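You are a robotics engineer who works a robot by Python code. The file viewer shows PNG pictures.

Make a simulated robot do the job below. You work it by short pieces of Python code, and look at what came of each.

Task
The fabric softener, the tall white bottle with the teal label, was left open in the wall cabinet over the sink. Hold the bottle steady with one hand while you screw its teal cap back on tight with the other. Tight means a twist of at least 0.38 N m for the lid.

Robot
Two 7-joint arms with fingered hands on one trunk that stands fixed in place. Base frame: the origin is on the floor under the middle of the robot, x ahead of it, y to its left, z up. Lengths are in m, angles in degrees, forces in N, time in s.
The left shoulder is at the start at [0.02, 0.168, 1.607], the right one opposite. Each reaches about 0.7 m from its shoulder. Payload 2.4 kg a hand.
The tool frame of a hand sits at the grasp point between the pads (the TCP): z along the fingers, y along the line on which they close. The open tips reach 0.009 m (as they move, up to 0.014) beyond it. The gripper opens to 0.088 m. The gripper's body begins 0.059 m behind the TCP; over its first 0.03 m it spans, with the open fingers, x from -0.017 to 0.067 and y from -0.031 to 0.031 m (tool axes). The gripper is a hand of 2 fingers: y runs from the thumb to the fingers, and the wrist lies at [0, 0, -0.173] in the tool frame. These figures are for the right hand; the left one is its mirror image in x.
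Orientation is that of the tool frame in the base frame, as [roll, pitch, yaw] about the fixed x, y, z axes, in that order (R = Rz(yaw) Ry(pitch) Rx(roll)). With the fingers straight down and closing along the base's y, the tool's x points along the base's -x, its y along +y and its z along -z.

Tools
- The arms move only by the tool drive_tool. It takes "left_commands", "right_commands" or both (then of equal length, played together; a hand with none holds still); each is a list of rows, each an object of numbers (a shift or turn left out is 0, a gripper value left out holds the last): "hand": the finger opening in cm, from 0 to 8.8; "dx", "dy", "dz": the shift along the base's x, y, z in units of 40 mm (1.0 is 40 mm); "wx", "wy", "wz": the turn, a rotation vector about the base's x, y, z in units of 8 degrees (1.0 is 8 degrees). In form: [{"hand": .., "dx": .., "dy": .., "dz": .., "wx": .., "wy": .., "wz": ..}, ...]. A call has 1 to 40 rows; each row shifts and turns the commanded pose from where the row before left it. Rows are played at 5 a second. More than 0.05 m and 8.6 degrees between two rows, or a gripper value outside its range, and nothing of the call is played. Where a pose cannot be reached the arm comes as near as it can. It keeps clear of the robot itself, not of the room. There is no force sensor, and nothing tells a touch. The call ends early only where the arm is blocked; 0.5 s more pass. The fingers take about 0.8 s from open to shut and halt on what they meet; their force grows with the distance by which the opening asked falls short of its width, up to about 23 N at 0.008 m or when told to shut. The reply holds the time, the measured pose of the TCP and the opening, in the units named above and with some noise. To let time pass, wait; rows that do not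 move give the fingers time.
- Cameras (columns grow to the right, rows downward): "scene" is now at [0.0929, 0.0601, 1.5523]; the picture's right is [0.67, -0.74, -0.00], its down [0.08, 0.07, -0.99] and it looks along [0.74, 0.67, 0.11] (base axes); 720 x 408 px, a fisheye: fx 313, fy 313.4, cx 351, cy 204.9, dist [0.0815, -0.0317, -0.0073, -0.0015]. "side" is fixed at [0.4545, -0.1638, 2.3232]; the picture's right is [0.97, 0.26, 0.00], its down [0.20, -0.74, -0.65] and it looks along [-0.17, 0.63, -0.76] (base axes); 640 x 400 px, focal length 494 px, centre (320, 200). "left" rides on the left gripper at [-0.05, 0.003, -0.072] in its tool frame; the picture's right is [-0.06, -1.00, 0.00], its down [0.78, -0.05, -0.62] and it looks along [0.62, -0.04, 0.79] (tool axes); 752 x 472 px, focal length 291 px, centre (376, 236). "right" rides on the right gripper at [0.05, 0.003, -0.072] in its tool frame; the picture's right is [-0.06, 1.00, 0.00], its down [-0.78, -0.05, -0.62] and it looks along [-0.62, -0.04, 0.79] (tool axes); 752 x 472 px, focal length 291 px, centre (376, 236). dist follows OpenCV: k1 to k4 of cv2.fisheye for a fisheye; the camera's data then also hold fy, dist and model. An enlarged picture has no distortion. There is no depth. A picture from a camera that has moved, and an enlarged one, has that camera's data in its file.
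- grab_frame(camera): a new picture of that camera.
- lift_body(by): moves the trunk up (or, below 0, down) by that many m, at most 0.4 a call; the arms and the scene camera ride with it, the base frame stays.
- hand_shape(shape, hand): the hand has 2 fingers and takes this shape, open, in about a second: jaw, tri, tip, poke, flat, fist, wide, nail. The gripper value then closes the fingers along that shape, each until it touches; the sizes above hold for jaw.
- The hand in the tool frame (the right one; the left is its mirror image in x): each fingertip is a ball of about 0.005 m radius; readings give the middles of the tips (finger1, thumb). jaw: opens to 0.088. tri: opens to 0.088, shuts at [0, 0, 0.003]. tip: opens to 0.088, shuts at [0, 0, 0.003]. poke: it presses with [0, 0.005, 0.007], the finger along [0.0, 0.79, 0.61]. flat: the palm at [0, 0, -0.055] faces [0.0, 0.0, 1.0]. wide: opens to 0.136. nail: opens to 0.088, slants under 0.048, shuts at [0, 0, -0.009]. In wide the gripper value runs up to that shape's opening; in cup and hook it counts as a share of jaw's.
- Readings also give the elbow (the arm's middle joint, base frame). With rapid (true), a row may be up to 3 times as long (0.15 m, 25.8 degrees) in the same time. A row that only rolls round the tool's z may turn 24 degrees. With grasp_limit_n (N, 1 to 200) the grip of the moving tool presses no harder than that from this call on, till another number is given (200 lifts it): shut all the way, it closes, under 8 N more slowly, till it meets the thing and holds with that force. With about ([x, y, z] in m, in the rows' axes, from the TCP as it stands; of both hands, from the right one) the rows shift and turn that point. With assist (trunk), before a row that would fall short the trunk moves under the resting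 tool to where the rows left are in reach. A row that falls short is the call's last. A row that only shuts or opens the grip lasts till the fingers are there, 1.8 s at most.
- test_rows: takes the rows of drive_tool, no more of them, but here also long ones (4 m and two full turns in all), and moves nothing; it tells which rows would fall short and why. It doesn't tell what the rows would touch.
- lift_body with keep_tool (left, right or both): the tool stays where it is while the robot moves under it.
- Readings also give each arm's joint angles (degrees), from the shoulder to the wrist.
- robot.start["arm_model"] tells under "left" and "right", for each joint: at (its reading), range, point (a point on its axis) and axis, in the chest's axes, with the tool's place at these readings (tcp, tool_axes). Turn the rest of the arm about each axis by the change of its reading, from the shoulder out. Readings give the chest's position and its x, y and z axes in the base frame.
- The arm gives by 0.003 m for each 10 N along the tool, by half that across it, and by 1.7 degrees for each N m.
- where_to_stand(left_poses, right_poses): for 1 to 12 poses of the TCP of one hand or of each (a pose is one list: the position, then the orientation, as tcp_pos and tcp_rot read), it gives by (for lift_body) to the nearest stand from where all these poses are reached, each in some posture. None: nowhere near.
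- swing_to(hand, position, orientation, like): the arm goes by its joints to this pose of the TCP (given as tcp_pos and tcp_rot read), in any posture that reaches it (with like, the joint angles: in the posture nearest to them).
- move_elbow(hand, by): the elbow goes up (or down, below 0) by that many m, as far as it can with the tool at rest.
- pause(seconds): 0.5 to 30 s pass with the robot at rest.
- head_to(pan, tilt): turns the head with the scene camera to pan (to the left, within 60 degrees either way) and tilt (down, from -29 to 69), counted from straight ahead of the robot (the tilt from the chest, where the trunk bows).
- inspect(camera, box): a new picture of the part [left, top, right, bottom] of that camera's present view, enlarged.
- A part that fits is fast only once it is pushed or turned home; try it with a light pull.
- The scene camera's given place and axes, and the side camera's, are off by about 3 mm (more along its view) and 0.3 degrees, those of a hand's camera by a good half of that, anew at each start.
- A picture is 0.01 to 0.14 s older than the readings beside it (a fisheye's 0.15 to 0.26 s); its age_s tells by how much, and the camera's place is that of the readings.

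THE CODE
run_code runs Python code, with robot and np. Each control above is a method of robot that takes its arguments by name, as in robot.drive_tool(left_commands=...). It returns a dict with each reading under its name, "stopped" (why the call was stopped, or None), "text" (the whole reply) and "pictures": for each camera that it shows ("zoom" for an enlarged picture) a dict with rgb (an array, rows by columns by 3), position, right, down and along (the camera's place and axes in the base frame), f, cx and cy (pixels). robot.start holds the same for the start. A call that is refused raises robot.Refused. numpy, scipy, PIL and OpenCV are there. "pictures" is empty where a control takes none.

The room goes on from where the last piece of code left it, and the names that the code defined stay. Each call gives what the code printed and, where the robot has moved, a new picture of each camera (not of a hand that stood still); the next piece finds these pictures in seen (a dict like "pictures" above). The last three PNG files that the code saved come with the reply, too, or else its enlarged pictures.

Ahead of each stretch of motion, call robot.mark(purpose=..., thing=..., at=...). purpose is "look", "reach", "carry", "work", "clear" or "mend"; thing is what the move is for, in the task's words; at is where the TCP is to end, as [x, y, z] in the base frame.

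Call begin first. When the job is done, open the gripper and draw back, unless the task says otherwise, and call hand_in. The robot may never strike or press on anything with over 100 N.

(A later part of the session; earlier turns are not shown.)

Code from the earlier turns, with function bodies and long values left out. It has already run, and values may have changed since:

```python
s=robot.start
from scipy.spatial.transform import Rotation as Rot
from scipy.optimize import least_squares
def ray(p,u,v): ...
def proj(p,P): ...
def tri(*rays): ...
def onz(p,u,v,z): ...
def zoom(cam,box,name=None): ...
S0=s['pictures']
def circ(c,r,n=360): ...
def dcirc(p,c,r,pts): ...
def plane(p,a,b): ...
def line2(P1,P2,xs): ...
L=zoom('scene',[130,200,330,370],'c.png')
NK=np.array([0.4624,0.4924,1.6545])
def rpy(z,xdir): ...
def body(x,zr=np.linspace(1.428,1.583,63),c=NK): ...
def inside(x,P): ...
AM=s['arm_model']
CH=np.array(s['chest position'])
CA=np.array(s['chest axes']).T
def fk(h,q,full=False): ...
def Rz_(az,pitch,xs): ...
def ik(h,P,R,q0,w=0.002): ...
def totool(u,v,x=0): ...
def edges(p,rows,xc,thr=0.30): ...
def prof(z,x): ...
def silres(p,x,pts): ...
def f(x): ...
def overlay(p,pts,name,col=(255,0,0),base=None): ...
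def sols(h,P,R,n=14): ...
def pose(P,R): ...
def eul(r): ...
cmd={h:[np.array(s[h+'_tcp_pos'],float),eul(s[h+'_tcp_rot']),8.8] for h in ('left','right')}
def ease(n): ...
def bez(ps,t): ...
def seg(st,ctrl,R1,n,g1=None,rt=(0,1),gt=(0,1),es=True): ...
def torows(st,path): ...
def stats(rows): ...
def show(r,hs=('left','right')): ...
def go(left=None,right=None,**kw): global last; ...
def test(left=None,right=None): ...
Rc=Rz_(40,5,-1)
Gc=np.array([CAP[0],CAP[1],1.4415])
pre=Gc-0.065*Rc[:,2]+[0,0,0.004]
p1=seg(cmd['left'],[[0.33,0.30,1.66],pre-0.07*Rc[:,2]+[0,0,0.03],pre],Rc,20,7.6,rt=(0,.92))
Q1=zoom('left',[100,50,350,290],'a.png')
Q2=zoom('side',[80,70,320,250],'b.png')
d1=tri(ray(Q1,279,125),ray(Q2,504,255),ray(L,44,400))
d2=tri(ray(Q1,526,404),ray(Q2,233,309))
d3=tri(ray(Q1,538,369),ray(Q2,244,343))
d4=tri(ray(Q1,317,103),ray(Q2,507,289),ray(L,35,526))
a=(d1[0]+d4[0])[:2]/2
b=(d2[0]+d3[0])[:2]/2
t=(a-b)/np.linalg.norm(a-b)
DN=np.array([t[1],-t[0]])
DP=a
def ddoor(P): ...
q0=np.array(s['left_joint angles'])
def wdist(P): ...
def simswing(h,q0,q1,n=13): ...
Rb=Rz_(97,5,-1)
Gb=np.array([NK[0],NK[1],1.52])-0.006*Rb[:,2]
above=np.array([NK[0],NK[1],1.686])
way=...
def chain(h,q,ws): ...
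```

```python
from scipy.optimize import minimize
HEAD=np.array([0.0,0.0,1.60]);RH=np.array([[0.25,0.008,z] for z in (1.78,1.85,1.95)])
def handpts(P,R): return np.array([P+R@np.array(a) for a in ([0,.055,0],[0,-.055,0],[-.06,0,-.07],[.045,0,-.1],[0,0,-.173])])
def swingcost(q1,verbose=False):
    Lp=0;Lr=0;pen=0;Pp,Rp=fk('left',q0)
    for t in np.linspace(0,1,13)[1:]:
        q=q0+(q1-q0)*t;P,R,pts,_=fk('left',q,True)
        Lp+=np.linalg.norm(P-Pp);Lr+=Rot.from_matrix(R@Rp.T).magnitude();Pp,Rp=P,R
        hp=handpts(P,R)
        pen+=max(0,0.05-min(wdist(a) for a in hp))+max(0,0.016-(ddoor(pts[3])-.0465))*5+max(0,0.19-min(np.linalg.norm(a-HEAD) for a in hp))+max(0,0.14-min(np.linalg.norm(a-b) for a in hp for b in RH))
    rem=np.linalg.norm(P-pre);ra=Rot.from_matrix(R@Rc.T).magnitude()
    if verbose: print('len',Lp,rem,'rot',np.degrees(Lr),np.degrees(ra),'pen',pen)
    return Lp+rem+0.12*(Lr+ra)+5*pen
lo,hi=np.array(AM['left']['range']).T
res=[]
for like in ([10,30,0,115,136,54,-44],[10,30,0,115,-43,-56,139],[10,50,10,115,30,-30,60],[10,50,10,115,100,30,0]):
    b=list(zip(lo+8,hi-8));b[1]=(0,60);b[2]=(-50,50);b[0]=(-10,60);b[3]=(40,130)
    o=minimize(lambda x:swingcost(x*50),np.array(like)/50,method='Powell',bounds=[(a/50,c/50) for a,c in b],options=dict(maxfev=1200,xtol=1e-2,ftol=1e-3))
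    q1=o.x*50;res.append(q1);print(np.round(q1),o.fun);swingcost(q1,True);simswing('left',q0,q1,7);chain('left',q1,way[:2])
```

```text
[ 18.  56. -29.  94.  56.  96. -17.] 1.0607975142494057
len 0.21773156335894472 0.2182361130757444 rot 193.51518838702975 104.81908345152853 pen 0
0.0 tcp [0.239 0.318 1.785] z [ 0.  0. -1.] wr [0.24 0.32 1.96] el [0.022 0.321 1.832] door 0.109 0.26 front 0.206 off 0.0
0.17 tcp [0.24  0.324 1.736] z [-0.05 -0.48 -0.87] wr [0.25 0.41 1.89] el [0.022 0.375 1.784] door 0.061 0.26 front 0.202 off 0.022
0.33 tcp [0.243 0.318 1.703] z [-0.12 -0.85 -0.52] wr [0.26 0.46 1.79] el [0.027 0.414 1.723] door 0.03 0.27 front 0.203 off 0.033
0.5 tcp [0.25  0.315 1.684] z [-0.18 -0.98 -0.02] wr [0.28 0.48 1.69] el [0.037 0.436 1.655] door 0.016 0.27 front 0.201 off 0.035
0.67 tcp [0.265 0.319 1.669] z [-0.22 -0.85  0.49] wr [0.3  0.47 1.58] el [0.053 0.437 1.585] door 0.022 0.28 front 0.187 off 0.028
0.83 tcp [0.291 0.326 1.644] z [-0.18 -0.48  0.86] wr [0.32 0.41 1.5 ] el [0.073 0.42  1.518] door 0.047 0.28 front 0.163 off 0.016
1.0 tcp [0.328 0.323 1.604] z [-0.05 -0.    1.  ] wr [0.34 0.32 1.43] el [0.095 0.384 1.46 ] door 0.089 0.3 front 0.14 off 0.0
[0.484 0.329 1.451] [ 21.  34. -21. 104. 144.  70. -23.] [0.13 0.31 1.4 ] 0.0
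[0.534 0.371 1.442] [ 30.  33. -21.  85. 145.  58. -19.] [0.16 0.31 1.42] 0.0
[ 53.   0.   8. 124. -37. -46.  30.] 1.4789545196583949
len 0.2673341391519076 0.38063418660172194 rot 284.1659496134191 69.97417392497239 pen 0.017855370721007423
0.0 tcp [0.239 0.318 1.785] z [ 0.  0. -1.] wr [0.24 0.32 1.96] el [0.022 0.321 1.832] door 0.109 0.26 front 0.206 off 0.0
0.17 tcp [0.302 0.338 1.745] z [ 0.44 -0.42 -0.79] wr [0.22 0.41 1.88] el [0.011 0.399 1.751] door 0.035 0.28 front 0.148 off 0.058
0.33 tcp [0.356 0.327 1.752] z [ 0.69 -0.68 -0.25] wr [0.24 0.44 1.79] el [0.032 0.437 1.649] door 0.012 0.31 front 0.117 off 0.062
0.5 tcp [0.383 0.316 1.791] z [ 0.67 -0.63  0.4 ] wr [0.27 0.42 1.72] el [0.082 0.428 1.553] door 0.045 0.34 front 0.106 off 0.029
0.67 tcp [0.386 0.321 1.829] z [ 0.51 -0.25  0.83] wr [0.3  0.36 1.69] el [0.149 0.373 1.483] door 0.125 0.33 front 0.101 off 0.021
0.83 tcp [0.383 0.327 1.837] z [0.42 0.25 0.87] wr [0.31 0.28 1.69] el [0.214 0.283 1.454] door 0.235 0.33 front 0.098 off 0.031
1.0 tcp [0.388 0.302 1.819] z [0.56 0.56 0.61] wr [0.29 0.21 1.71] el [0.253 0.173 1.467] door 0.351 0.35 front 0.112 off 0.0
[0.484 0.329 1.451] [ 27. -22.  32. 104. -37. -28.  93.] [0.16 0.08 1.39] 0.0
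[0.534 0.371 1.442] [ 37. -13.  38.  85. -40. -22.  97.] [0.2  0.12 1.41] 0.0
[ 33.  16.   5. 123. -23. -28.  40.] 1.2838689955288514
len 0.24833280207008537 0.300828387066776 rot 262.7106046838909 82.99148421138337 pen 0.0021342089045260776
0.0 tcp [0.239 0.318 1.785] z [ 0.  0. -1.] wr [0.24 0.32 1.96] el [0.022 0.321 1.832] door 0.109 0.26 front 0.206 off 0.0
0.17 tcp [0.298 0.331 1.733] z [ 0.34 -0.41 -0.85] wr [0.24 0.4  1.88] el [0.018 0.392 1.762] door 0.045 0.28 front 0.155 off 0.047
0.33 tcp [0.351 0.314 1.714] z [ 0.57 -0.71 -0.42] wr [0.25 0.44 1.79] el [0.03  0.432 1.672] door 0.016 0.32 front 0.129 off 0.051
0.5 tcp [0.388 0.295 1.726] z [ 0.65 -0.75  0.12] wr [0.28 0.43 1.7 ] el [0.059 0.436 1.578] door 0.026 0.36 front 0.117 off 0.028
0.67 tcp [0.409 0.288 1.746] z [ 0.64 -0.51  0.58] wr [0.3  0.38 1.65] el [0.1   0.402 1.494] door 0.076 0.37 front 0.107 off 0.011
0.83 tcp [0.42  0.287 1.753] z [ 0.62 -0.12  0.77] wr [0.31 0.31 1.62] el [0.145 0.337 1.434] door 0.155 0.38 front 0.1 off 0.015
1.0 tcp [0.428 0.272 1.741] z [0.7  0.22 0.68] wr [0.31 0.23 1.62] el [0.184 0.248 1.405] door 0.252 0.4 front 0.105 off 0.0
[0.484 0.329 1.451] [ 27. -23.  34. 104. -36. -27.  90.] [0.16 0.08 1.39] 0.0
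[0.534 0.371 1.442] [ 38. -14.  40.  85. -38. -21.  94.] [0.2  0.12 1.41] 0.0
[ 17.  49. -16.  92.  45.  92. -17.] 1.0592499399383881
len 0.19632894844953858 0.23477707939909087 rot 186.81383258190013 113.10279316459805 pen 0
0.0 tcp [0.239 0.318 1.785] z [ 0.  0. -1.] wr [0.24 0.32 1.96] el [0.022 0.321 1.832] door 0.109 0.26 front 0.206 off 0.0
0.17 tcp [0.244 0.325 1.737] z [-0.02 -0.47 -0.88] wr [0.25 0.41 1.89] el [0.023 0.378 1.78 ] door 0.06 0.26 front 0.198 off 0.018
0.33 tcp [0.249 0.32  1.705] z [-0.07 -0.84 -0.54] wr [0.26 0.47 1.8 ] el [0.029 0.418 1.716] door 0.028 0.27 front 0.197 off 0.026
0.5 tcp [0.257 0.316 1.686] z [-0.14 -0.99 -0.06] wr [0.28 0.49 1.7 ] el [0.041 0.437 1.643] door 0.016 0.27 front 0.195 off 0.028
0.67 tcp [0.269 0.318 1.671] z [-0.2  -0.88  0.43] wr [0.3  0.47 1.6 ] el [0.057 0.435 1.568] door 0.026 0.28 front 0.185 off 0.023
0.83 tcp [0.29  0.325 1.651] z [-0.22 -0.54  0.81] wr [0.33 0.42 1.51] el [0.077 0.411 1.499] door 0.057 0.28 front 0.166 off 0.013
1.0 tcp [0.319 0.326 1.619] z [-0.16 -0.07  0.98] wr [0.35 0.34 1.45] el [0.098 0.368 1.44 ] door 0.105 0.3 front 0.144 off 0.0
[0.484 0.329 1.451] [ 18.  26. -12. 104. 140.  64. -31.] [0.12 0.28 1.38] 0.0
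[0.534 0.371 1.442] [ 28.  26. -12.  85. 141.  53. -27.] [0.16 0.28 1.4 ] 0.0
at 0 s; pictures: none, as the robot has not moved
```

```python
import time
def pathcost(qs,verbose=False,n=8):
    Lp=0;Lr=0;pen=0;Pp,Rp=fk('left',qs[0])
    for qa,qb in zip(qs,qs[1:]):
      for t in np.linspace(0,1,n+1)[1:]:
        q=qa+(qb-qa)*t;P,R,pts,_=fk('left',q,True)
        Lp+=np.linalg.norm(P-Pp);Lr+=np.arccos(np.clip((np.trace(R@Rp.T)-1)/2,-1,1));Pp,Rp=P,R
        hp=handpts(P,R)
        pen+=max(0,0.05-(0.6-(hp[:,0]+hp[:,1]).max()/2**.5))+max(0,0.017-(ddoor(pts[3])-.0465))*5+max(0,0.19-np.linalg.norm(hp-HEAD,axis=1).min())+max(0,0.14-np.linalg.norm(hp[:,None]-RH[None],axis=2).min())
    rem=np.linalg.norm(P-pre);ra=np.arccos(np.clip((np.trace(R@Rc.T)-1)/2,-1,1))
    if verbose: print('len',round(Lp,3),round(rem,3),'rot',round(np.degrees(Lr)),round(np.degrees(ra)),'pen',pen)
    return Lp+rem+0.12*(Lr+ra)+5*pen
res2=[];t0=time.time()
for qm,qe in (([0,115,10,105,-30,10,-30],[15,40,0,110,-40,-60,130]),([0,115,10,105,20,20,-60],[15,40,0,110,136,54,-44]),([0,100,10,100,60,30,-60],[15,30,0,110,136,54,-44])):
    b=list(zip(lo+8,hi-8));b2=list(b);b2[1]=(0,60);b2[2]=(-50,50);b2[0]=(-10,60);b2[3]=(40,130)
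    o=minimize(lambda x:pathcost([q0,x[:7]*50,x[7:]*50]),np.r_[qm,qe]/50,method='L-BFGS-B',bounds=[(a/50,c/50) for a,c in b+b2],options=dict(maxfun=2500,eps=1e-3))
    qm,qe=o.x[:7]*50,o.x[7:]*50;res2.append((qm,qe));print(np.round(qm),np.round(qe),o.fun,time.time()-t0);pathcost([q0,qm,qe],True);simswing('left',q0,qm,4);simswing('left',qm,qe,6);chain('left',qe,way[:2])
```

```text
[ -2. 119.  -5. 108. -17.  39. -21.] [ -2.  48.  -9. 124. -49. -40. 120.] 1.1941104377328766 3.8271143436431885
len 0.36 0.093 rot 289 64 pen 6.065698516506679e-05
0.0 tcp [0.239 0.318 1.785] z [ 0.  0. -1.] wr [0.24 0.32 1.96] el [0.022 0.321 1.832] door 0.109 0.26 front 0.206 off 0.0
0.33 tcp [0.307 0.309 1.709] z [ 0.17 -0.26 -0.95] wr [0.28 0.35 1.87] el [0.035 0.354 1.805] door 0.086 0.3 front 0.165 off 0.015
0.67 tcp [0.355 0.288 1.64 ] z [ 0.34 -0.48 -0.8 ] wr [0.3  0.37 1.78] el [0.045 0.382 1.773] door 0.066 0.35 front 0.145 off 0.012
1.0 tcp [0.386 0.269 1.58 ] z [ 0.52 -0.59 -0.61] wr [0.29 0.37 1.69] el [0.051 0.405 1.737] door 0.049 0.38 front 0.137 off 0.0
0.0 tcp [0.386 0.269 1.58 ] z [ 0.52 -0.59 -0.61] wr [0.29 0.37 1.69] el [0.051 0.405 1.737] door 0.049 0.38 front 0.137 off 0.0
0.2 tcp [0.411 0.274 1.555] z [ 0.7  -0.58 -0.42] wr [0.29 0.38 1.63] el [0.049 0.43  1.675] door 0.027 0.39 front 0.116 off 0.009
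0.4 tcp [0.429 0.275 1.537] z [ 0.84 -0.5  -0.2 ] wr [0.28 0.36 1.57] el [0.047 0.439 1.608] door 0.018 0.39 front 0.102 off 0.017
0.6 tcp [0.439 0.277 1.527] z [ 0.94 -0.35  0.01] wr [0.28 0.34 1.52] el [0.045 0.431 1.541] door 0.024 0.4 front 0.094 off 0.021
0.8 tcp [0.439 0.281 1.52 ] z [ 0.98 -0.12  0.18] wr [0.27 0.3  1.49] el [0.043 0.407 1.479] door 0.044 0.39 front 0.091 off 0.016
1.0 tcp [0.427 0.289 1.512] z [0.95 0.17 0.27] wr [0.26 0.26 1.47] el [0.04  0.368 1.424] door 0.076 0.38 front 0.094 off 0.0
[0.484 0.329 1.451] [ 17.  16.  -3. 104. -43. -57. 140.] [0.12 0.24 1.37] 0.0
[0.534 0.371 1.442] [ 27.  19.  -2.  85. -42. -48. 145.] [0.16 0.25 1.39] 0.0
[  1. 111.   6.  81.   6. 107. -49.] [ 10.  60.   5.  98.  25.  85. -11.] 1.0490133299079127 7.350458860397339
len 0.11 0.314 rot 153 146 pen 0
0.0 tcp [0.239 0.318 1.785] z [ 0.  0. -1.] wr [0.24 0.32 1.96] el [0.022 0.321 1.832] door 0.109 0.26 front 0.206 off 0.0
0.33 tcp [0.248 0.312 1.746] z [-0.06 -0.41 -0.91] wr [0.26 0.38 1.9 ] el [0.032 0.362 1.798] door 0.078 0.27 front 0.203 off 0.002
0.67 tcp [0.255 0.306 1.723] z [-0.12 -0.75 -0.65] wr [0.27 0.44 1.84] el [0.04  0.395 1.755] door 0.053 0.28 front 0.203 off 0.004
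1.0 tcp [0.261 0.308 1.711] z [-0.15 -0.95 -0.27] wr [0.29 0.47 1.76] el [0.046 0.42  1.707] door 0.034 0.28 front 0.198 off 0.0
0.0 tcp [0.261 0.308 1.711] z [-0.15 -0.95 -0.27] wr [0.29 0.47 1.76] el [0.046 0.42  1.707] door 0.034 0.28 front 0.198 off 0.0
0.2 tcp [0.264 0.309 1.701] z [-0.14 -0.99 -0.04] wr [0.29 0.48 1.71] el [0.045 0.434 1.662] door 0.021 0.28 front 0.195 off 0.002
0.4 tcp [0.267 0.309 1.695] z [-0.14 -0.97  0.2 ] wr [0.29 0.48 1.66] el [0.047 0.439 1.615] door 0.018 0.28 front 0.193 off 0.003
0.6 tcp [0.269 0.309 1.69 ] z [-0.16 -0.89  0.43] wr [0.3  0.46 1.62] el [0.052 0.436 1.568] door 0.023 0.29 front 0.191 off 0.003
0.8 tcp [0.272 0.309 1.687] z [-0.19 -0.76  0.62] wr [0.3  0.44 1.58] el [0.06  0.424 1.523] door 0.038 0.29 front 0.189 off 0.002
1.0 tcp [0.276 0.31  1.685] z [-0.22 -0.58  0.78] wr [0.31 0.41 1.55] el [0.071 0.404 1.481] door 0.06 0.29 front 0.186 off 0.0
[0.484 0.329 1.451] [ 17.  16.  -4. 104. 137.  58. -40.] [0.12 0.24 1.37] 0.0
[0.534 0.371 1.442] [ 27.  19.  -2.  85. 138.  48. -35.] [0.16 0.25 1.39] 0.0
[  1. 111.   6.  81.   6. 107. -49.] [ 11.  60.   5.  97.  25.  85. -11.] 1.0490170646567272 10.294437408447266
len 0.111 0.314 rot 153 146 pen 0
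0.0 tcp [0.239 0.318 1.785] z [ 0.  0. -1.] wr [0.24 0.32 1.96] el [0.022 0.321 1.832] door 0.109 0.26 front 0.206 off 0.0
0.33 tcp [0.248 0.313 1.746] z [-0.06 -0.41 -0.91] wr [0.26 0.38 1.9 ] el [0.032 0.362 1.798] door 0.078 0.27 front 0.203 off 0.002
0.67 tcp [0.255 0.306 1.723] z [-0.12 -0.75 -0.66] wr [0.27 0.44 1.84] el [0.04  0.395 1.756] door 0.053 0.28 front 0.203 off 0.004
1.0 tcp [0.261 0.308 1.71 ] z [-0.15 -0.95 -0.27] wr [0.29 0.47 1.76] el [0.046 0.42  1.708] door 0.034 0.28 front 0.198 off 0.0
0.0 tcp [0.261 0.308 1.71 ] z [-0.15 -0.95 -0.27] wr [0.29 0.47 1.76] el [0.046 0.42  1.708] door 0.034 0.28 front 0.198 off 0.0
0.2 tcp [0.264 0.309 1.701] z [-0.14 -0.99 -0.04] wr [0.29 0.48 1.71] el [0.045 0.434 1.663] door 0.021 0.28 front 0.195 off 0.002
0.4 tcp [0.267 0.309 1.695] z [-0.14 -0.97  0.2 ] wr [0.29 0.48 1.66] el [0.047 0.439 1.615] door 0.018 0.28 front 0.193 off 0.003
0.6 tcp [0.27  0.309 1.69 ] z [-0.16 -0.89  0.43] wr [0.3  0.46 1.62] el [0.052 0.436 1.569] door 0.023 0.29 front 0.191 off 0.003
0.8 tcp [0.273 0.309 1.687] z [-0.19 -0.76  0.62] wr [0.3  0.44 1.58] el [0.06  0.424 1.523] door 0.038 0.29 front 0.189 off 0.002
1.0 tcp [0.276 0.31  1.685] z [-0.22 -0.58  0.78] wr [0.31 0.41 1.55] el [0.071 0.404 1.481] door 0.06 0.29 front 0.186 off 0.0
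[0.484 0.329 1.451] [ 17.  16.  -4. 104. 137.  58. -40.] [0.12 0.24 1.37] 0.0
[0.534 0.371 1.442] [ 27.  19.  -3.  85. 138.  48. -35.] [0.16 0.25 1.39] 0.0
at 0 s; pictures: none, as the robot has not moved
```

```python
def ikm(h,P,R,q0):
    # ik that also centres the joints
    lo,hi=np.array(AM[h]['range']).T
    def f(q):
        p,r=fk(h,q);m=np.minimum(q-lo,hi-q);return np.r_[(p-P),0.2*Rot.from_matrix(r@R.T).as_rotvec(),0.002*np.exp(-m/15)]
    o=least_squares(f,np.clip(q0,lo+.5,hi-.5),bounds=(lo,hi),x_scale=30)
    return o.x,np.linalg.norm(o.fun[:6]),np.minimum(o.x-lo,hi-o.x).min()
Rdown=lambda yaw: eul([180,0,yaw])
for W,az in [((0.37,0.13,1.44),25),((0.39,0.12,1.40),25),((0.39,0.12,1.40),40),((0.39,0.14,1.36),30),((0.39,0.14,1.36),45),((0.42,0.08,1.32),15)]:
    W=np.array(W);R=Rz_(az,5,-1);print(W,az)
    for qq in ([20,10,20,110,110,70,-20],[20,10,20,110,-70,-70,150]):
        q,e,m=ikm('left',W,R,np.array(qq,float));print('  L',np.round(q),round(e,4),round(m),np.round(fk('left',q,True)[2][3],2))
    q,e,m=ikm('right',W+[0,0,.145],Rdown(0),np.array([130,10,-100,60,-30,90,0.]));print('  R',np.round(q),round(e,4),round(m),np.round(fk('right',q,True)[2][3],2))
for nm,P,R in [('cap40',Gc,Rc),('neck40',above,Rc),('neck55',above,Rz_(55,5,-1)),('back55',above-.07*Rz_(55,5,-1)[:,2],Rz_(55,5,-1)),('preb',Gb-.08*Rb[:,2],Rb),('bottle',Gb,Rb)]:
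    print(nm)
    for qq in ([40,10,20,90,130,70,-30],[40,20,0,90,-50,-70,140]):
        q,e,m=ikm('left',P,R,np.array(qq,float));print('  L',np.round(q),round(e,4),round(m),np.round(fk('left',q,True)[2][3],2))
```

```text
[0.37 0.13 1.44] 25
  L [  2.  13. -38. 130. 119.  77. -36.] 0.0 14 [0.05 0.21 1.34]
  L [ -1.   9. -34. 130. -62. -72. 142.] 0.0 14 [0.04 0.19 1.34]
  R [ 120.  -11. -101.   57.  -56.   93.  -24.] 0.0 12 [ 0.25 -0.09  1.73]
[0.39 0.12 1.4 ] 25
  L [  5.  14. -41. 119. 117.  75. -25.] 0.0 25 [0.06 0.22 1.34]
  L [ -2.   4. -31. 119. -68. -63. 149.] 0.0 23 [0.03 0.17 1.34]
  R [ 113.   -9. -101.   58.  -63.   90.  -25.] 0.0 14 [ 0.26 -0.1   1.71]
[0.39 0.12 1.4 ] 40
  L [  8.   4. -40. 110. 106.  86. -24.] 0.0 27 [0.08 0.17 1.34]
  L [  5.   0. -36. 110. -77. -81. 155.] 0.0 17 [0.07 0.15 1.34]
  R [ 113.   -9. -101.   58.  -63.   90.  -25.] 0.0 14 [ 0.26 -0.1   1.71]
[0.39 0.14 1.36] 30
  L [  3.  14. -40. 111. 112.  75. -16.] 0.0 33 [0.05 0.22 1.34]
  L [ -7.  -1. -25. 111. -77. -57. 158.] 0.0 14 [0.01 0.15 1.34]
  R [105. -13. -97.  56. -72.  90. -23.] 0.0 10 [ 0.27 -0.08  1.67]
[0.39 0.14 1.36] 45
  L [  7.   4. -38. 102. 104.  86. -15.] 0.0 27 [0.07 0.17 1.34]
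  L [  2.  -2. -30. 102. -82. -77. 164.] 0.0 8 [0.05 0.14 1.34]
  R [105. -13. -97.  56. -72.  90. -23.] 0.0 10 [ 0.27 -0.08  1.67]
[0.42 0.08 1.32] 15
  L [ 12.  17. -52.  98. 116.  68.  -4.] 0.0 40 [0.09 0.23 1.35]
  L [ -5.  -6. -23.  98. -82. -38. 164.] 0.0001 8 [0.02 0.13 1.34]
  R [ 102.   -2. -102.   64.  -74.   84.  -27.] 0.0 21 [ 0.29 -0.13  1.66]
cap40
  L [ 27.  14.   3.  85. 136.  44. -40.] 0.0 28 [0.16 0.24 1.39]
  L [ 27.  11.   6.  85. -45. -42. 137.] 0.0 34 [0.16 0.22 1.38]
neck40
  L [  83.   -7.   62.   96.  156.   56. -142.] 0.0001 8 [0.29 0.16 1.59]
  L [ 49.  42.   9.  96.   1. -70. 108.] 0.0 45 [0.19 0.35 1.5 ]
neck55
  L [ 65.   5.  34.  92. 140.  58. -97.] 0.0 24 [0.27 0.21 1.51]
  L [ 56.  25.  14.  92. -28. -71. 105.] 0.0 44 [0.23 0.29 1.49]
back55
  L [ 57.   5.  23. 110. 141.  74. -94.] 0.0 23 [0.26 0.2  1.48]
  L [ 53.  15.  16. 110. -34. -80.  95.] 0.0 34 [0.24 0.25 1.47]
preb
  L [ 55.   4.  10.  57.  89.  88. -22.] 0.0 27 [0.26 0.19 1.47]
  L [ 55.   4.  10.  57. -90. -88. 158.] 0.0 14 [0.26 0.19 1.47]
bottle
  L [ 56.  12.  15.  52.  93.  79. -20.] 0.0 35 [0.25 0.23 1.48]
  L [ 56.  11.  17.  52. -89. -78. 160.] 0.0 12 [0.25 0.23 1.48]
at 0 s; pictures: none, as the robot has not moved
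```

```python
Rc=Rz_(45,5,-1);pre=Gc-0.065*Rc[:,2]+[0,0,0.004]
def c2(q1):
    P,R=fk('left',q1);return pathcost([q0,q1],n=12)+0.35*(np.linalg.norm(P-pre)+0.12*Rot.from_matrix(R@Rc.T).magnitude())
b=list(zip(lo+8,hi-8));b[1]=(0,55);b[2]=(-50,50);b[0]=(-10,60);b[3]=(40,125)
o=minimize(lambda x:c2(x*50),np.array([12,35,-15,112,100,75,-30])/50,method='SLSQP',bounds=[(a/50,c/50) for a,c in b],options=dict(maxiter=150,eps=1e-3))
q1=o.x*50;print(np.round(q1,1));pathcost([q0,q1],True,12);simswing('left',q0,q1,11);chain('left',q1,[[pre,Rc,0]])
for t in np.linspace(0,1,11):
    P,R=fk('left',q0+(q1-q0)*t);hp=handpts(P,R);print(round(t,1),'front',min(wdist(a) for a in hp).round(3),'head',np.linalg.norm(hp-HEAD,axis=1).min().round(3),'camdir',np.round(-R[:,0],2))
```

```text
[ 14.5  34.4 -26.7  94.3  78.5  80.9  -5.9]
len 0.348 0.102 rot 247 56 pen 0
0.0 tcp [0.239 0.318 1.785] z [ 0.  0. -1.] wr [0.24 0.32 1.96] el [0.022 0.321 1.832] door 0.109 0.26 front 0.206 off 0.0
0.1 tcp [0.245 0.321 1.749] z [-0.01 -0.37 -0.93] wr [0.25 0.38 1.91] el [0.024 0.362 1.798] door 0.074 0.26 front 0.2 off 0.014
0.2 tcp [0.25  0.317 1.724] z [-0.04 -0.69 -0.72] wr [0.26 0.44 1.85] el [0.027 0.396 1.756] door 0.046 0.27 front 0.199 off 0.022
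0.3 tcp [0.256 0.314 1.708] z [-0.07 -0.91 -0.41] wr [0.27 0.47 1.78] el [0.032 0.42  1.709] door 0.027 0.28 front 0.197 off 0.025
0.4 tcp [0.264 0.315 1.698] z [-0.09 -1.   -0.03] wr [0.28 0.49 1.7 ] el [0.039 0.435 1.658] door 0.018 0.28 front 0.19 off 0.023
0.5 tcp [0.276 0.323 1.688] z [-0.11 -0.93  0.36] wr [0.29 0.48 1.63] el [0.048 0.439 1.606] door 0.018 0.28 front 0.176 off 0.019
0.6 tcp [0.292 0.337 1.673] z [-0.09 -0.72  0.69] wr [0.31 0.46 1.55] el [0.058 0.432 1.554] door 0.029 0.27 front 0.155 off 0.023
0.7 tcp [0.314 0.351 1.648] z [-0.03 -0.4   0.92] wr [0.32 0.42 1.49] el [0.069 0.415 1.505] door 0.049 0.27 front 0.13 off 0.034
0.8 tcp [0.341 0.357 1.609] z [ 0.07 -0.04  1.  ] wr [0.33 0.36 1.44] el [0.08  0.389 1.46 ] door 0.078 0.28 front 0.106 off 0.04
0.9 tcp [0.371 0.349 1.561] z [0.21 0.29 0.93] wr [0.34 0.3  1.4 ] el [0.091 0.354 1.421] door 0.114 0.3 front 0.091 off 0.031
1.0 tcp [0.403 0.317 1.508] z [0.39 0.54 0.75] wr [0.34 0.22 1.38] el [0.102 0.311 1.391] door 0.156 0.34 front 0.091 off 0.0
[0.488 0.325 1.451] [ 22.  24. -16. 101. 136.  70. -28.] [0.14 0.27 1.39] 0.0
0.0 front 0.164 head 0.401 camdir [1. 0. 0.]
0.1 front 0.136 head 0.404 camdir [ 1.    0.07 -0.04]
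0.2 front 0.11 head 0.413 camdir [ 0.98  0.11 -0.16]
0.3 front 0.077 head 0.417 camdir [ 0.95  0.07 -0.31]
0.4 front 0.057 head 0.401 camdir [ 0.88 -0.07 -0.47]
0.5 front 0.05 head 0.397 camdir [ 0.77 -0.31 -0.55]
0.6 front 0.057 head 0.405 camdir [ 0.62 -0.59 -0.52]
0.7 front 0.077 head 0.424 camdir [ 0.42 -0.84 -0.35]
0.8 front 0.061 head 0.45 camdir [ 0.19 -0.98 -0.05]
0.9 front 0.057 head 0.454 camdir [-0.05 -0.95  0.31]
1.0 front 0.073 head 0.445 camdir [-0.24 -0.72  0.65]
at 0 s; pictures: none, as the robot has not moved
```

```python
P1,R1=fk('left',q1)
robot.mark(purpose='reach',thing='teal cap',at=Gc.tolist())
r=robot.swing_to(hand='left',position=P1.tolist(),orientation=Rot.from_matrix(R1).as_euler('xyz',degrees=True).tolist(),like=q1.tolist())
cmd['left']=[P1,R1,8.8];last=r;show(r);print(r['text'])
p2=seg(cmd['left'],[pre-0.05*Rc[:,2]+[0,0,0.015],pre],Rc,11,7.6,rt=(0,.95))
_=test(p2)
```

```text
Traceback (most recent call last):
  File "code22", line 4, in <module>
    r=robot.swing_to(hand='left',position=P1.tolist(),orientation=Rot.from_matrix(R1).as_euler('xyz',degrees=True).tolist(),like=q1.tolist())
Refused: it found no way there; nothing moved
at 0 s; pictures: scene, side
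```

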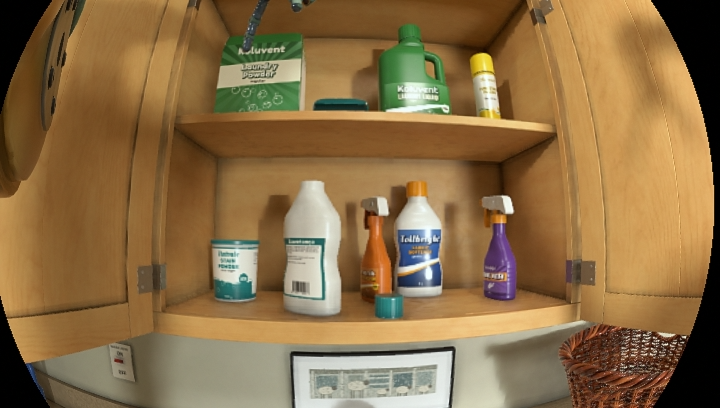

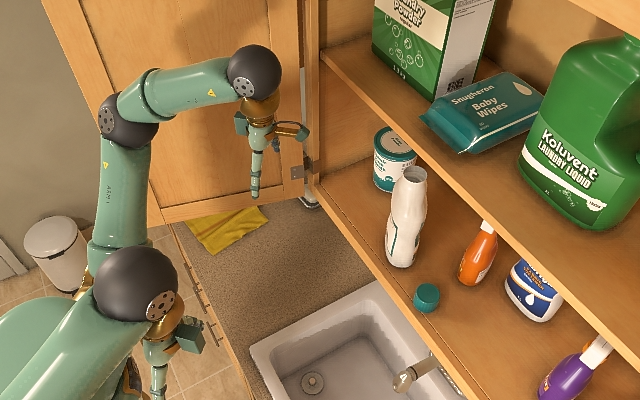

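```python
cands=[[12,40,-20,108,80,80,-15],[10,45,-15,115,85,75,-25],[18,56,-29,94,56,96,-17],[8,55,-12,118,60,80,-25]]
for c in cands:
    c=np.array(c,float);P,R=fk('left',c);print(c,np.round(P,3),np.round(R[:,2],2));pathcost([q0,c],True,16)
    m=[]
    for t in np.linspace(0,1,25):
        P,R,pts,_=fk('left',q0+(c-q0)*t,True);hp=handpts(P,R);m.append([min(wdist(a) for a in hp),np.linalg.norm(hp-HEAD,axis=1).min(),ddoor(pts[3])-.0465,ddoor(pts[5])-.04])
    print('  front, head, elbow-door, wrist-door',np.min(m,axis=0).round(3))
done=False
for c in cands:
    c=np.array(c,float);P1,R1=fk('left',c)
    try:
        r=robot.swing_to(hand='left',position=P1.tolist(),orientation=Rot.from_matrix(R1).as_euler('xyz',degrees=True).tolist(),like=c.tolist())
        cmd['left']=[P1,R1,8.8];last=r;show(r);done=True;break
    except robot.Refused as e: print(c,'refused',e)
```

```text
[ 12.  40. -20. 108.  80.  80. -15.] [0.367 0.33  1.576] [0.28 0.53 0.8 ]
len 0.284 0.174 rot 237 62 pen 0
  front, head, elbow-door, wrist-door [0.07  0.37  0.017 0.121]
[ 10.  45. -15. 115.  85.  75. -25.] [0.357 0.339 1.613] [0.3  0.49 0.82]
len 0.281 0.209 rot 235 65 pen 0
  front, head, elbow-door, wrist-door [0.081 0.359 0.017 0.136]
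[ 18.  56. -29.  94.  56.  96. -17.] [0.328 0.324 1.6  ] [-0.04 -0.01  1.  ]
len 0.221 0.218 rot 193 103 pen 0.007150764938171766
  front, head, elbow-door, wrist-door [0.054 0.384 0.016 0.096]
[  8.  55. -12. 118.  60.  80. -25.] [0.286 0.294 1.671] [-0.04  0.06  1.  ]
len 0.186 0.299 rot 196 99 pen 0
  front, head, elbow-door, wrist-door [0.093 0.332 0.018 0.148]
[ 12.  40. -20. 108.  80.  80. -15.] refused it found no way there; nothing moved
[ 10.  45. -15. 115.  85.  75. -25.] refused it found no way there; nothing moved
[ 18.  56. -29.  94.  56.  96. -17.] refused it found no way there; nothing moved
[  8.  55. -12. 118.  60.  80. -25.] refused it found no way there; nothing moved
at 0 s; pictures: scene, side
```

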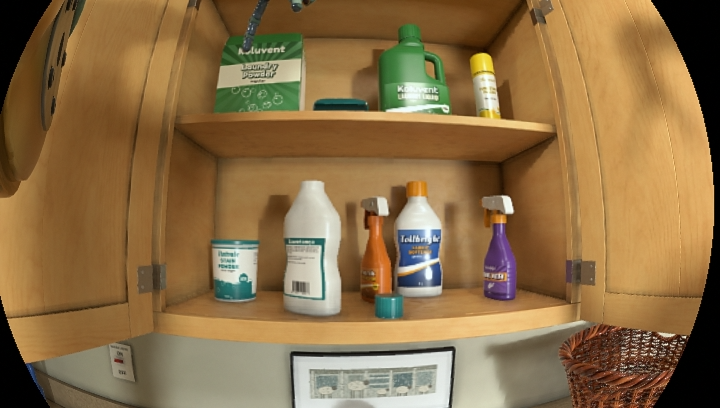

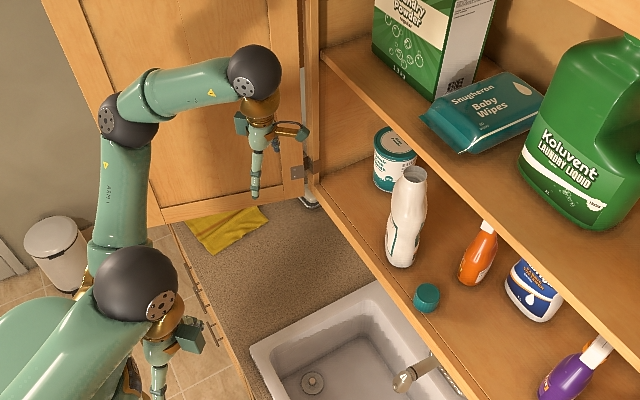

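```python
CH0=CH.copy()
def setd(d):
    global CH;CH=CH0-[0,0,d]
for d,nm,P,R in [(.37,'cap45',Gc,Rz_(45,5,-1)),(.37,'cap60',Gc,Rz_(60,5,-1)),(.37,'pre60',Gc-.065*Rz_(60,5,-1)[:,2],Rz_(60,5,-1)),(.13,'neck45',above,Rz_(45,5,-1)),(.13,'neck60',above,Rz_(60,5,-1)),(.13,'back60',above-.06*Rz_(60,5,-1)[:,2],Rz_(60,5,-1)),(.13,'preb',Gb-.08*Rb[:,2],Rb),(.13,'bottle',Gb,Rb),(.13,'air',np.array([.40,.10,1.28]),Rz_(25,5,-1))]:
    setd(d);print(nm)
    for qq in ([40,10,20,90,130,70,-30],[40,20,0,90,-50,-70,140]):
        q,e,m=ikm('left',P,R,np.array(qq,float));print('  L',np.round(q),round(e,4),round(m),np.round(fk('left',q,True)[2][3],2))
setd(0)
# counter and tap heights
print('tap',tri(ray(S0['side'],403,377),ray(S0['right'],497,157)))
print('sink corner',tri(ray(S0['side'],250,345),ray(S0['left'],354,90)))
for z in (1.5,1.3,1.1,0.9):
    out=[]
    for x in (0.66,0.70,0.74,0.78):
        out.append(robot.where_to_stand(left_poses=[pose([x,0.168,z],Rz_(0,5,-1))])['by'])
    print(z,out)
```

```text
cap45
  L [ 86.   3.  13.  71. 136.  69. -83.] 0.0 26 [0.29 0.19 1.24]
  L [ 85.  18.  -9.  71. -26. -79. 110.] 0.0 36 [0.28 0.25 1.24]
cap60
  L [ 90.   8.  -2.  57. 126.  76. -62.] 0.0 31 [0.29 0.21 1.26]
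  L [ 90.  13. -12.  57. -45. -80. 121.] 0.0 35 [0.28 0.22 1.27]
pre60
  L [ 86.   3.  -6.  71. 125.  87. -68.] 0.0 26 [0.29 0.18 1.24]
  L [ 86.   5.  -8.  71. -54. -88. 113.] 0.0 27 [0.29 0.19 1.24]
neck45
  L [  96.    3.   44.   78.  137.   60. -118.] 0.0 26 [0.29 0.2  1.52]
  L [ 84.  25.  13.  78. -20. -74.  87.] 0.0 41 [0.26 0.29 1.48]
neck60
  L [ 89.  11.  24.  71. 127.  64. -89.] 0.0 34 [0.28 0.23 1.5 ]
  L [ 85.  22.   8.  71. -40. -73. 100.] 0.0 42 [0.27 0.27 1.48]
back60
  L [ 84.   9.  16.  86. 129.  77. -92.] 0.0 32 [0.29 0.22 1.47]
  L [ 83.  13.  11.  86. -47. -81.  91.] 0.0 34 [0.28 0.24 1.47]
preb
  L [ 71.   4.  11.  57.  87.  88. -38.] 0.0 27 [0.28 0.19 1.41]
  L [ 71.   4.  10.  57. -93. -88. 142.] 0.0 27 [0.28 0.19 1.41]
bottle
  L [ 72.  12.  15.  53.  90.  79. -36.] 0.0 35 [0.28 0.23 1.42]
  L [ 72.  12.  15.  53. -90. -79. 144.] 0.0 28 [0.28 0.23 1.42]
air
  L [  9.  11. -43. 116. 117.  78. -27.] 0.0 28 [0.08 0.2  1.21]
  L [  3.   4. -36. 116. -67. -69. 149.] 0.0 23 [0.06 0.17 1.21]
tap (array([0.5343293 , 0.3215065 , 1.11443671]), [0.0069, 0.0069])
sink corner (array([0.10229648, 0.37079492, 0.95841798]), [0.0011, 0.0011])
1.5 [-0.1, None, None, None]
1.3 [-0.3, None, None, None]
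1.1 [-0.5, -0.5, None, None]
0.9 [-0.7, -0.8, -0.8, None]
at 0 s; pictures: scene, side
```

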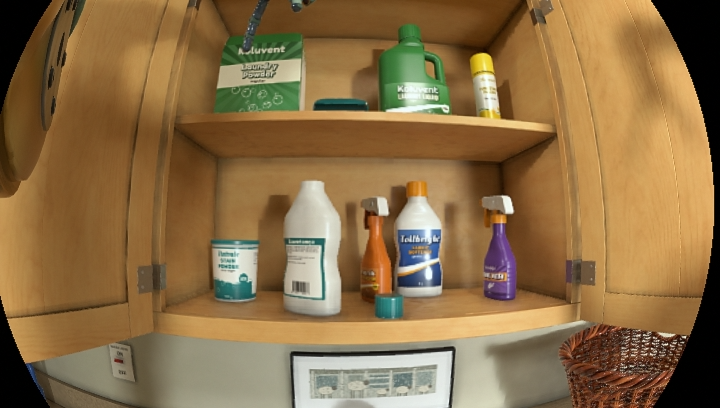

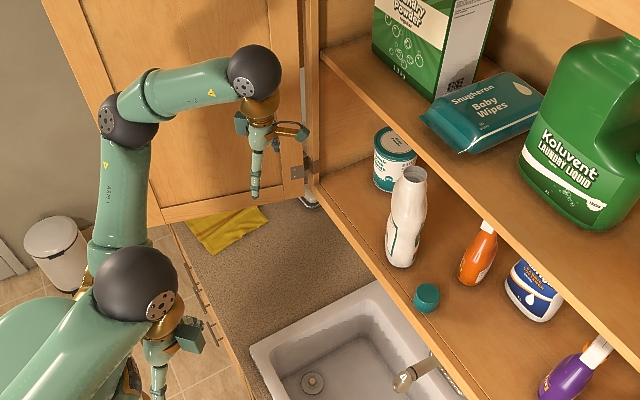

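```python
DD=0.36;setd(DD)
Rc=Rz_(52,5,-1);pre=Gc-0.065*Rc[:,2]+[0,0,0.004]
HEAD=np.array([0,0,1.60-DD]);RH=np.array([[0.25,0.008,z-DD] for z in (1.78,1.85,1.95)])
def doorclr(P): return np.hypot(ddoor(P),max(0,1.385-P[2]))
def pathcost(qs,verbose=False,n=12):
    Lp=0;Lr=0;pen=0;Pp,Rp=fk('left',qs[0]);m=[]
    for qa,qb in zip(qs,qs[1:]):
      for t in np.linspace(0,1,n+1)[1:]:
        q=qa+(qb-qa)*t;P,R,pts,_=fk('left',q,True)
        Lp+=np.linalg.norm(P-Pp);Lr+=np.arccos(np.clip((np.trace(R@Rp.T)-1)/2,-1,1));Pp,Rp=P,R
        hp=handpts(P,R);fr=0.6-(hp[:,0]+hp[:,1])/2**.5;fr[4]-=.03
        m.append([fr.min(),doorclr(pts[3])-.0465,np.linalg.norm(hp-HEAD,axis=1).min(),np.linalg.norm(hp[:,None]-RH[None],axis=2).min(),min(hp[:,2].min(),pts[3][2])])
    m=np.array(m);pen=np.maximum(0,np.array([.055,.04,.22,.16,1.06])-m).sum()
    rem=np.linalg.norm(P-pre);ra=np.arccos(np.clip((np.trace(R@Rc.T)-1)/2,-1,1))
    if verbose: print('len',round(Lp,3),round(rem,3),'rot',round(np.degrees(Lr)),round(np.degrees(ra)),'front,door,head,rhand,z',m.min(0).round(3))
    return Lp+1.3*rem+0.12*(Lr+1.3*ra)+5*pen
res3=[]
for like in ([60,20,0,105,100,75,-50],[60,20,0,105,-40,-70,100],[70,30,-30,105,60,80,-50]):
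    b=list(zip(lo+8,hi-8));b[1]=(0,55);b[2]=(-60,60);b[0]=(-10,110);b[3]=(40,125)
    if like[5]<0: b[5]=(-100,-30);b[6]=(60,150)
    o=minimize(lambda x:pathcost([q0,x*50]),np.array(like)/50,method='SLSQP',bounds=[(a/50,c/50) for a,c in b],options=dict(maxiter=150,eps=1e-3))
    q1=o.x*50;res3.append(q1);print(np.round(q1,1),o.fun);pathcost([q0,q1],True,24);simswing('left',q0,q1,7);chain('left',q1,[[pre,Rc,0],[Gc,Rc,0]])
```

```text
[ 33.3  27.2  -6.6 111.8  57.8  60.7 -49.7] 1.1575324252304633
len 0.173 0.184 rot 215 90 front,door,head,rhand,z [0.055 0.03  0.373 0.24  1.06 ]
0.0 tcp [0.239 0.318 1.425] z [ 0.  0. -1.] wr [0.24 0.32 1.6 ] el [0.022 0.321 1.472] door 0.109 0.26 front 0.206 off 0.0
0.17 tcp [0.249 0.31  1.38 ] z [ 0.06 -0.55 -0.83] wr [0.24 0.41 1.52] el [0.017 0.388 1.408] door 0.048 0.27 front 0.205 off 0.038
0.33 tcp [0.254 0.289 1.368] z [ 0.   -0.93 -0.37] wr [0.25 0.45 1.43] el [0.027 0.429 1.326] door 0.017 0.3 front 0.216 off 0.05
0.5 tcp [0.257 0.28  1.38 ] z [-0.14 -0.96  0.22] wr [0.28 0.45 1.34] el [0.052 0.438 1.239] door 0.021 0.31 front 0.221 off 0.045
0.67 tcp [0.264 0.289 1.394] z [-0.29 -0.65  0.71] wr [0.31 0.4  1.27] el [0.09  0.416 1.159] door 0.059 0.3 front 0.209 off 0.027
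0.83 tcp [0.285 0.302 1.396] z [-0.32 -0.13  0.94] wr [0.34 0.32 1.23] el [0.134 0.364 1.097] door 0.125 0.3 front 0.185 off 0.009
1.0 tcp [0.321 0.293 1.391] z [-0.17  0.34  0.92] wr [0.35 0.23 1.23] el [0.176 0.289 1.06 ] door 0.211 0.33 front 0.166 off 0.0
[0.494 0.32  1.451] [ 83.  -9.  15.  82. 118.  74. -85.] [0.29 0.13 1.24] 0.0
[0.534 0.371 1.442] [ 86.  -2.  19.  68. 121.  65. -79.] [0.29 0.17 1.26] 0.0
[ 28.9  49.9   3.2 124.1 -15.6 -30.   85. ] 1.1973548539215588
len 0.227 0.096 rot 274 78 front,door,head,rhand,z [0.055 0.029 0.41  0.259 1.109]
0.0 tcp [0.239 0.318 1.425] z [ 0.  0. -1.] wr [0.24 0.32 1.6 ] el [0.022 0.321 1.472] door 0.109 0.26 front 0.206 off 0.0
0.17 tcp [0.297 0.32  1.384] z [ 0.33 -0.34 -0.88] wr [0.24 0.38 1.54] el [0.016 0.377 1.422] door 0.058 0.29 front 0.163 off 0.034
0.33 tcp [0.347 0.304 1.374] z [ 0.58 -0.61 -0.54] wr [0.25 0.41 1.47] el [0.02  0.416 1.36 ] door 0.025 0.33 front 0.14 off 0.037
0.5 tcp [0.381 0.289 1.389] z [ 0.7  -0.71 -0.07] wr [0.26 0.41 1.4 ] el [0.035 0.436 1.291] door 0.014 0.36 front 0.126 off 0.025
0.67 tcp [0.399 0.289 1.41 ] z [ 0.73 -0.57  0.36] wr [0.27 0.39 1.35] el [0.059 0.436 1.222] door 0.026 0.37 front 0.114 off 0.018
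0.83 tcp [0.407 0.299 1.417] z [ 0.73 -0.27  0.62] wr [0.28 0.35 1.31] el [0.091 0.416 1.16 ] door 0.06 0.36 front 0.101 off 0.015
1.0 tcp [0.412 0.305 1.403] z [0.76 0.06 0.65] wr [0.28 0.29 1.29] el [0.128 0.377 1.109] door 0.112 0.36 front 0.093 off 0.0
[0.494 0.32  1.451] [ 82.   6.  -4.  82. -46. -87. 105.] [0.29 0.2  1.24] 0.0
[0.534 0.371 1.442] [ 84.  11.  -1.  68. -43. -76. 110.] [0.29 0.22 1.25] 0.0
[ 33.2  26.8  -2.1 110.3  53.5  51.1 -41.8] 1.1504352349906402
len 0.176 0.167 rot 217 93 front,door,head,rhand,z [0.055 0.03  0.387 0.25  1.06 ]
0.0 tcp [0.239 0.318 1.425] z [ 0.  0. -1.] wr [0.24 0.32 1.6 ] el [0.022 0.321 1.472] door 0.109 0.26 front 0.206 off 0.0
0.17 tcp [0.254 0.31  1.383] z [ 0.1  -0.55 -0.83] wr [0.24 0.41 1.53] el [0.017 0.388 1.408] door 0.048 0.28 front 0.201 off 0.038
0.33 tcp [0.264 0.29  1.375] z [ 0.08 -0.93 -0.36] wr [0.25 0.45 1.44] el [0.027 0.429 1.326] door 0.017 0.3 front 0.209 off 0.048
0.5 tcp [0.269 0.283 1.389] z [-0.05 -0.97  0.23] wr [0.28 0.45 1.35] el [0.052 0.438 1.239] door 0.021 0.31 front 0.21 off 0.039
0.67 tcp [0.278 0.294 1.405] z [-0.18 -0.67  0.72] wr [0.31 0.41 1.28] el [0.09  0.416 1.159] door 0.058 0.3 front 0.196 off 0.018
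0.83 tcp [0.3   0.307 1.407] z [-0.21 -0.19  0.96] wr [0.34 0.34 1.24] el [0.134 0.365 1.097] door 0.125 0.3 front 0.17 off 0.004
1.0 tcp [0.335 0.297 1.402] z [-0.09  0.25  0.96] wr [0.35 0.25 1.24] el [0.175 0.29  1.06 ] door 0.211 0.33 front 0.153 off 0.0
[0.494 0.32  1.451] [ 85. -14.  22.  82. 113.  69. -87.] [0.29 0.11 1.25] 0.0
[0.534 0.371 1.442] [ 88.  -6.  25.  68. 116.  61. -81.] [0.29 0.15 1.26] 0.0
at 0 s; pictures: none, as the robot has not moved
```

```python
DD=0.39;setd(DD)
Rc=Rz_(48,5,-1);pre=Gc-0.065*Rc[:,2]+[0,0,0.004]
HEAD=np.array([0,0,1.60-DD]);RH=np.array([[0.25,0.008,z-DD] for z in (1.78,1.85,1.95)])
b=list(zip(lo+8,hi-8));b[1]=(0,45);b[2]=(-60,60);b[0]=(-10,110);b[3]=(40,120);b[5]=(-100,-45);b[6]=(60,150)
o=minimize(lambda x:pathcost([q0,x*50]),np.array([45,35,0,115,-25,-55,95])/50,method='SLSQP',bounds=[(a/50,c/50) for a,c in b],options=dict(maxiter=150,eps=1e-3))
q1=o.x*50;print(np.round(q1,1),o.fun);pathcost([q0,q1],True,24);simswing('left',q0,q1,7);chain('left',q1,[[pre,Rc,0],[Gc,Rc,0]])
robot.mark(purpose='reach',thing='teal cap',at=Gc.tolist())
r=robot.lift_body(by=-DD);last=r;print(r['text'])
```

```text
[ 54.5  45.   -2.7 120.   -1.5 -45.1 101.8] 1.211355376466112
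len 0.251 0.093 rot 312 58 front,door,head,rhand,z [0.054 0.034 0.414 0.259 1.128]
0.0 tcp [0.239 0.318 1.395] z [ 0.  0. -1.] wr [0.24 0.32 1.57] el [0.022 0.321 1.442] door 0.109 0.26 front 0.206 off 0.0
0.17 tcp [0.293 0.32  1.377] z [ 0.43 -0.39 -0.82] wr [0.22 0.39 1.52] el [0.004 0.379 1.388] door 0.049 0.29 front 0.167 off 0.04
0.33 tcp [0.335 0.31  1.4  ] z [ 0.68 -0.66 -0.33] wr [0.22 0.42 1.46] el [0.007 0.419 1.321] door 0.015 0.32 front 0.144 off 0.036
0.5 tcp [0.357 0.312 1.443] z [ 0.72 -0.65  0.24] wr [0.23 0.42 1.4 ] el [0.031 0.438 1.252] door 0.011 0.33 front 0.127 off 0.005
0.67 tcp [0.368 0.328 1.475] z [ 0.65 -0.39  0.65] wr [0.25 0.4  1.36] el [0.075 0.433 1.192] door 0.036 0.32 front 0.108 off 0.027
0.83 tcp [0.381 0.335 1.482] z [ 0.63 -0.05  0.78] wr [0.27 0.34 1.35] el [0.132 0.406 1.148] door 0.088 0.32 front 0.094 off 0.033
1.0 tcp [0.399 0.309 1.468] z [0.73 0.17 0.67] wr [0.27 0.28 1.35] el [0.192 0.359 1.128] door 0.158 0.35 front 0.099 off 0.0
[0.49  0.323 1.451] [ 89.  16. -16.  80. -29. -93. 110.] [0.28 0.24 1.24] 0.0
[0.534 0.371 1.442] [ 91.  19. -14.  64. -27. -79. 114.] [0.28 0.25 1.25] 0.0
t: 5.8
left_tcp_pos: [0.2413, 0.3178, 1.3945]
left_tcp_rot: [-180.0, -0.1, 180.0]
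left_grip_width: 0.088
left_shape: jaw
left_fingertips: [[-0.0003, 0.0489, 0.0039], [0.0007, -0.0502, 0.0029]]
left_joint angles: [12.0, 144.3, 13.1, 80.1, -35.2, 115.0, -84.8]
left_elbow: [0.0202, 0.3207, 1.4414]
right_tcp_pos: [0.2493, 0.0077, 1.3944]
right_tcp_rot: [180.0, -0.1, -179.9]
right_grip_width: 0.0882
right_shape: jaw
right_fingertips: [[0.0005, 0.0491, 0.0035], [0.0004, -0.0497, 0.0032]]
right_joint angles: [152.2, 12.9, -91.6, 75.0, -33.8, 112.9, 163.6]
right_elbow: [0.1709, -0.205, 1.4514]
trunk travel left (down, up): [-0.445, 0.405]
chest position: [0.0144, 0.0004, 1.2183]
chest axes: [[0.9989, 0.0, -0.0476], [0.0, 1.0, -0.001], [0.0476, 0.001, 0.9989]]
head pan, tilt: [23.2, -6.4]
at 6 s; pictures: scene, right, left, side
```

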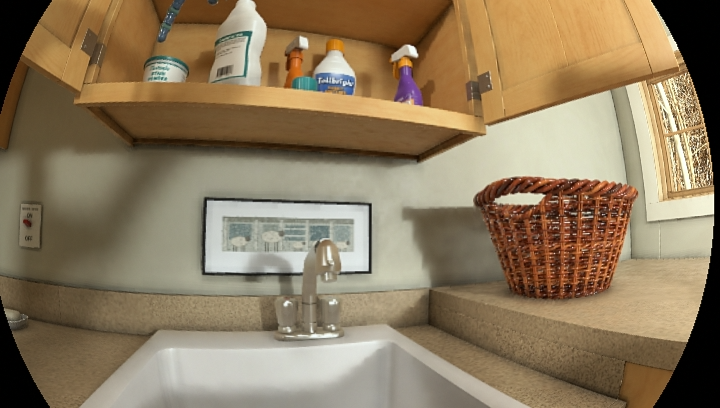

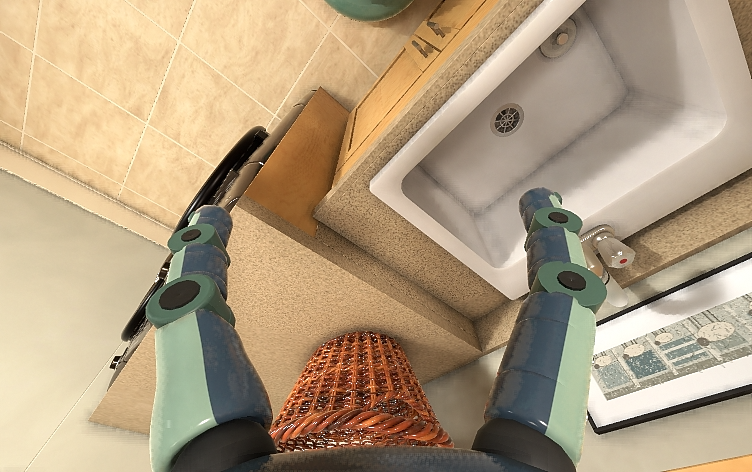

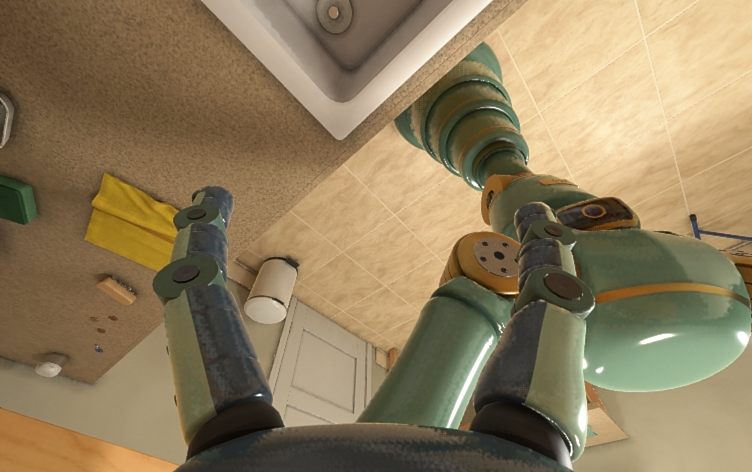

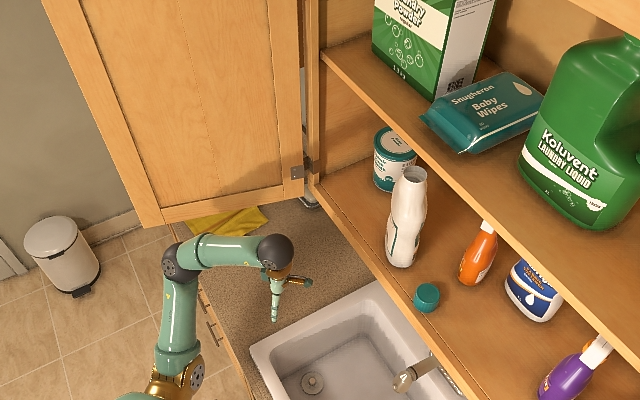

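```python
def upd(r):
    global CH,CA
    CH=np.array(r['chest position']);CA=np.array(r['chest axes']).T
def sync(r,hs=('left','right')):
    for h in hs: cmd[h][0]=np.array(r[h+'_tcp_pos'],float);cmd[h][1]=eul(r[h+'_tcp_rot'])
upd(r);sync(r);q0=np.array(r['left_joint angles']);print(fk('left',q0)[0])
b=list(zip(lo+8,hi-8));b[1]=(0,45);b[2]=(-60,60);b[0]=(-10,42);b[3]=(40,120);b[5]=(-100,-45);b[6]=(60,150)
o=minimize(lambda x:pathcost([q0,x*50]),np.array([40,35,0,115,-25,-55,95])/50,method='SLSQP',bounds=[(a/50,c/50) for a,c in b],options=dict(maxiter=150,eps=1e-3))
q1=o.x*50;print(np.round(q1,1),o.fun);pathcost([q0,q1],True,24);simswing('left',q0,q1,7);chain('left',q1,[[pre,Rc,0],[Gc,Rc,0]])
P1,R1=fk('left',q1)
r=robot.swing_to(hand='left',position=P1.tolist(),orientation=Rot.from_matrix(R1).as_euler('xyz',degrees=True).tolist(),like=q1.tolist())
cmd['left']=[P1,R1,8.8];last=r;upd(r);show(r);print(r['chest position'],r['head pan, tilt'])
```

```text
[0.23883496 0.31528626 1.39520715]
[ 42.   45.   18.3 120.    6.9 -45.  108.8] 1.5539588999761391
len 0.356 0.131 rot 323 46 front,door,head,rhand,z [0.024 0.042 0.41  0.252 1.091]
0.0 tcp [0.239 0.315 1.395] z [-0. -0. -1.] wr [0.24 0.32 1.57] el [0.021 0.319 1.443] door 0.11 0.27 front 0.208 off 0.0
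0.17 tcp [0.3   0.299 1.38 ] z [ 0.4  -0.43 -0.81] wr [0.23 0.37 1.52] el [0.015 0.376 1.39 ] door 0.057 0.31 front 0.177 off 0.05
0.33 tcp [0.338 0.28  1.414] z [ 0.63 -0.72 -0.3 ] wr [0.23 0.4  1.47] el [0.022 0.416 1.325] door 0.026 0.34 front 0.163 off 0.08
0.5 tcp [0.35  0.293 1.467] z [ 0.66 -0.69  0.3 ] wr [0.24 0.41 1.42] el [0.043 0.435 1.256] door 0.019 0.34 front 0.145 off 0.093
0.67 tcp [0.35  0.34  1.496] z [ 0.6  -0.36  0.71] wr [0.25 0.4  1.37] el [0.078 0.433 1.189] door 0.039 0.3 front 0.112 off 0.088
0.83 tcp [0.361 0.389 1.479] z [0.61 0.07 0.79] wr [0.26 0.38 1.34] el [0.122 0.408 1.132] door 0.081 0.26 front 0.07 off 0.059
1.0 tcp [0.389 0.401 1.425] z [0.74 0.34 0.58] wr [0.26 0.34 1.32] el [0.169 0.364 1.091] door 0.143 0.26 front 0.041 off 0.0
[0.49  0.323 1.451] [ 91.  19. -17.  84. -27. -96. 110.] [0.29 0.24 1.23] 0.0
[0.534 0.371 1.442] [ 92.  21. -15.  69. -25. -82. 113.] [0.29 0.26 1.24] 0.0
Traceback (most recent call last):
  File "code27", line 12, in <module>
    r=robot.swing_to(hand='left',position=P1.tolist(),orientation=Rot.from_matrix(R1).as_euler('xyz',degrees=True).tolist(),like=q1.tolist())
Refused: it found no way there; nothing moved
at 6 s; pictures: scene, side
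```

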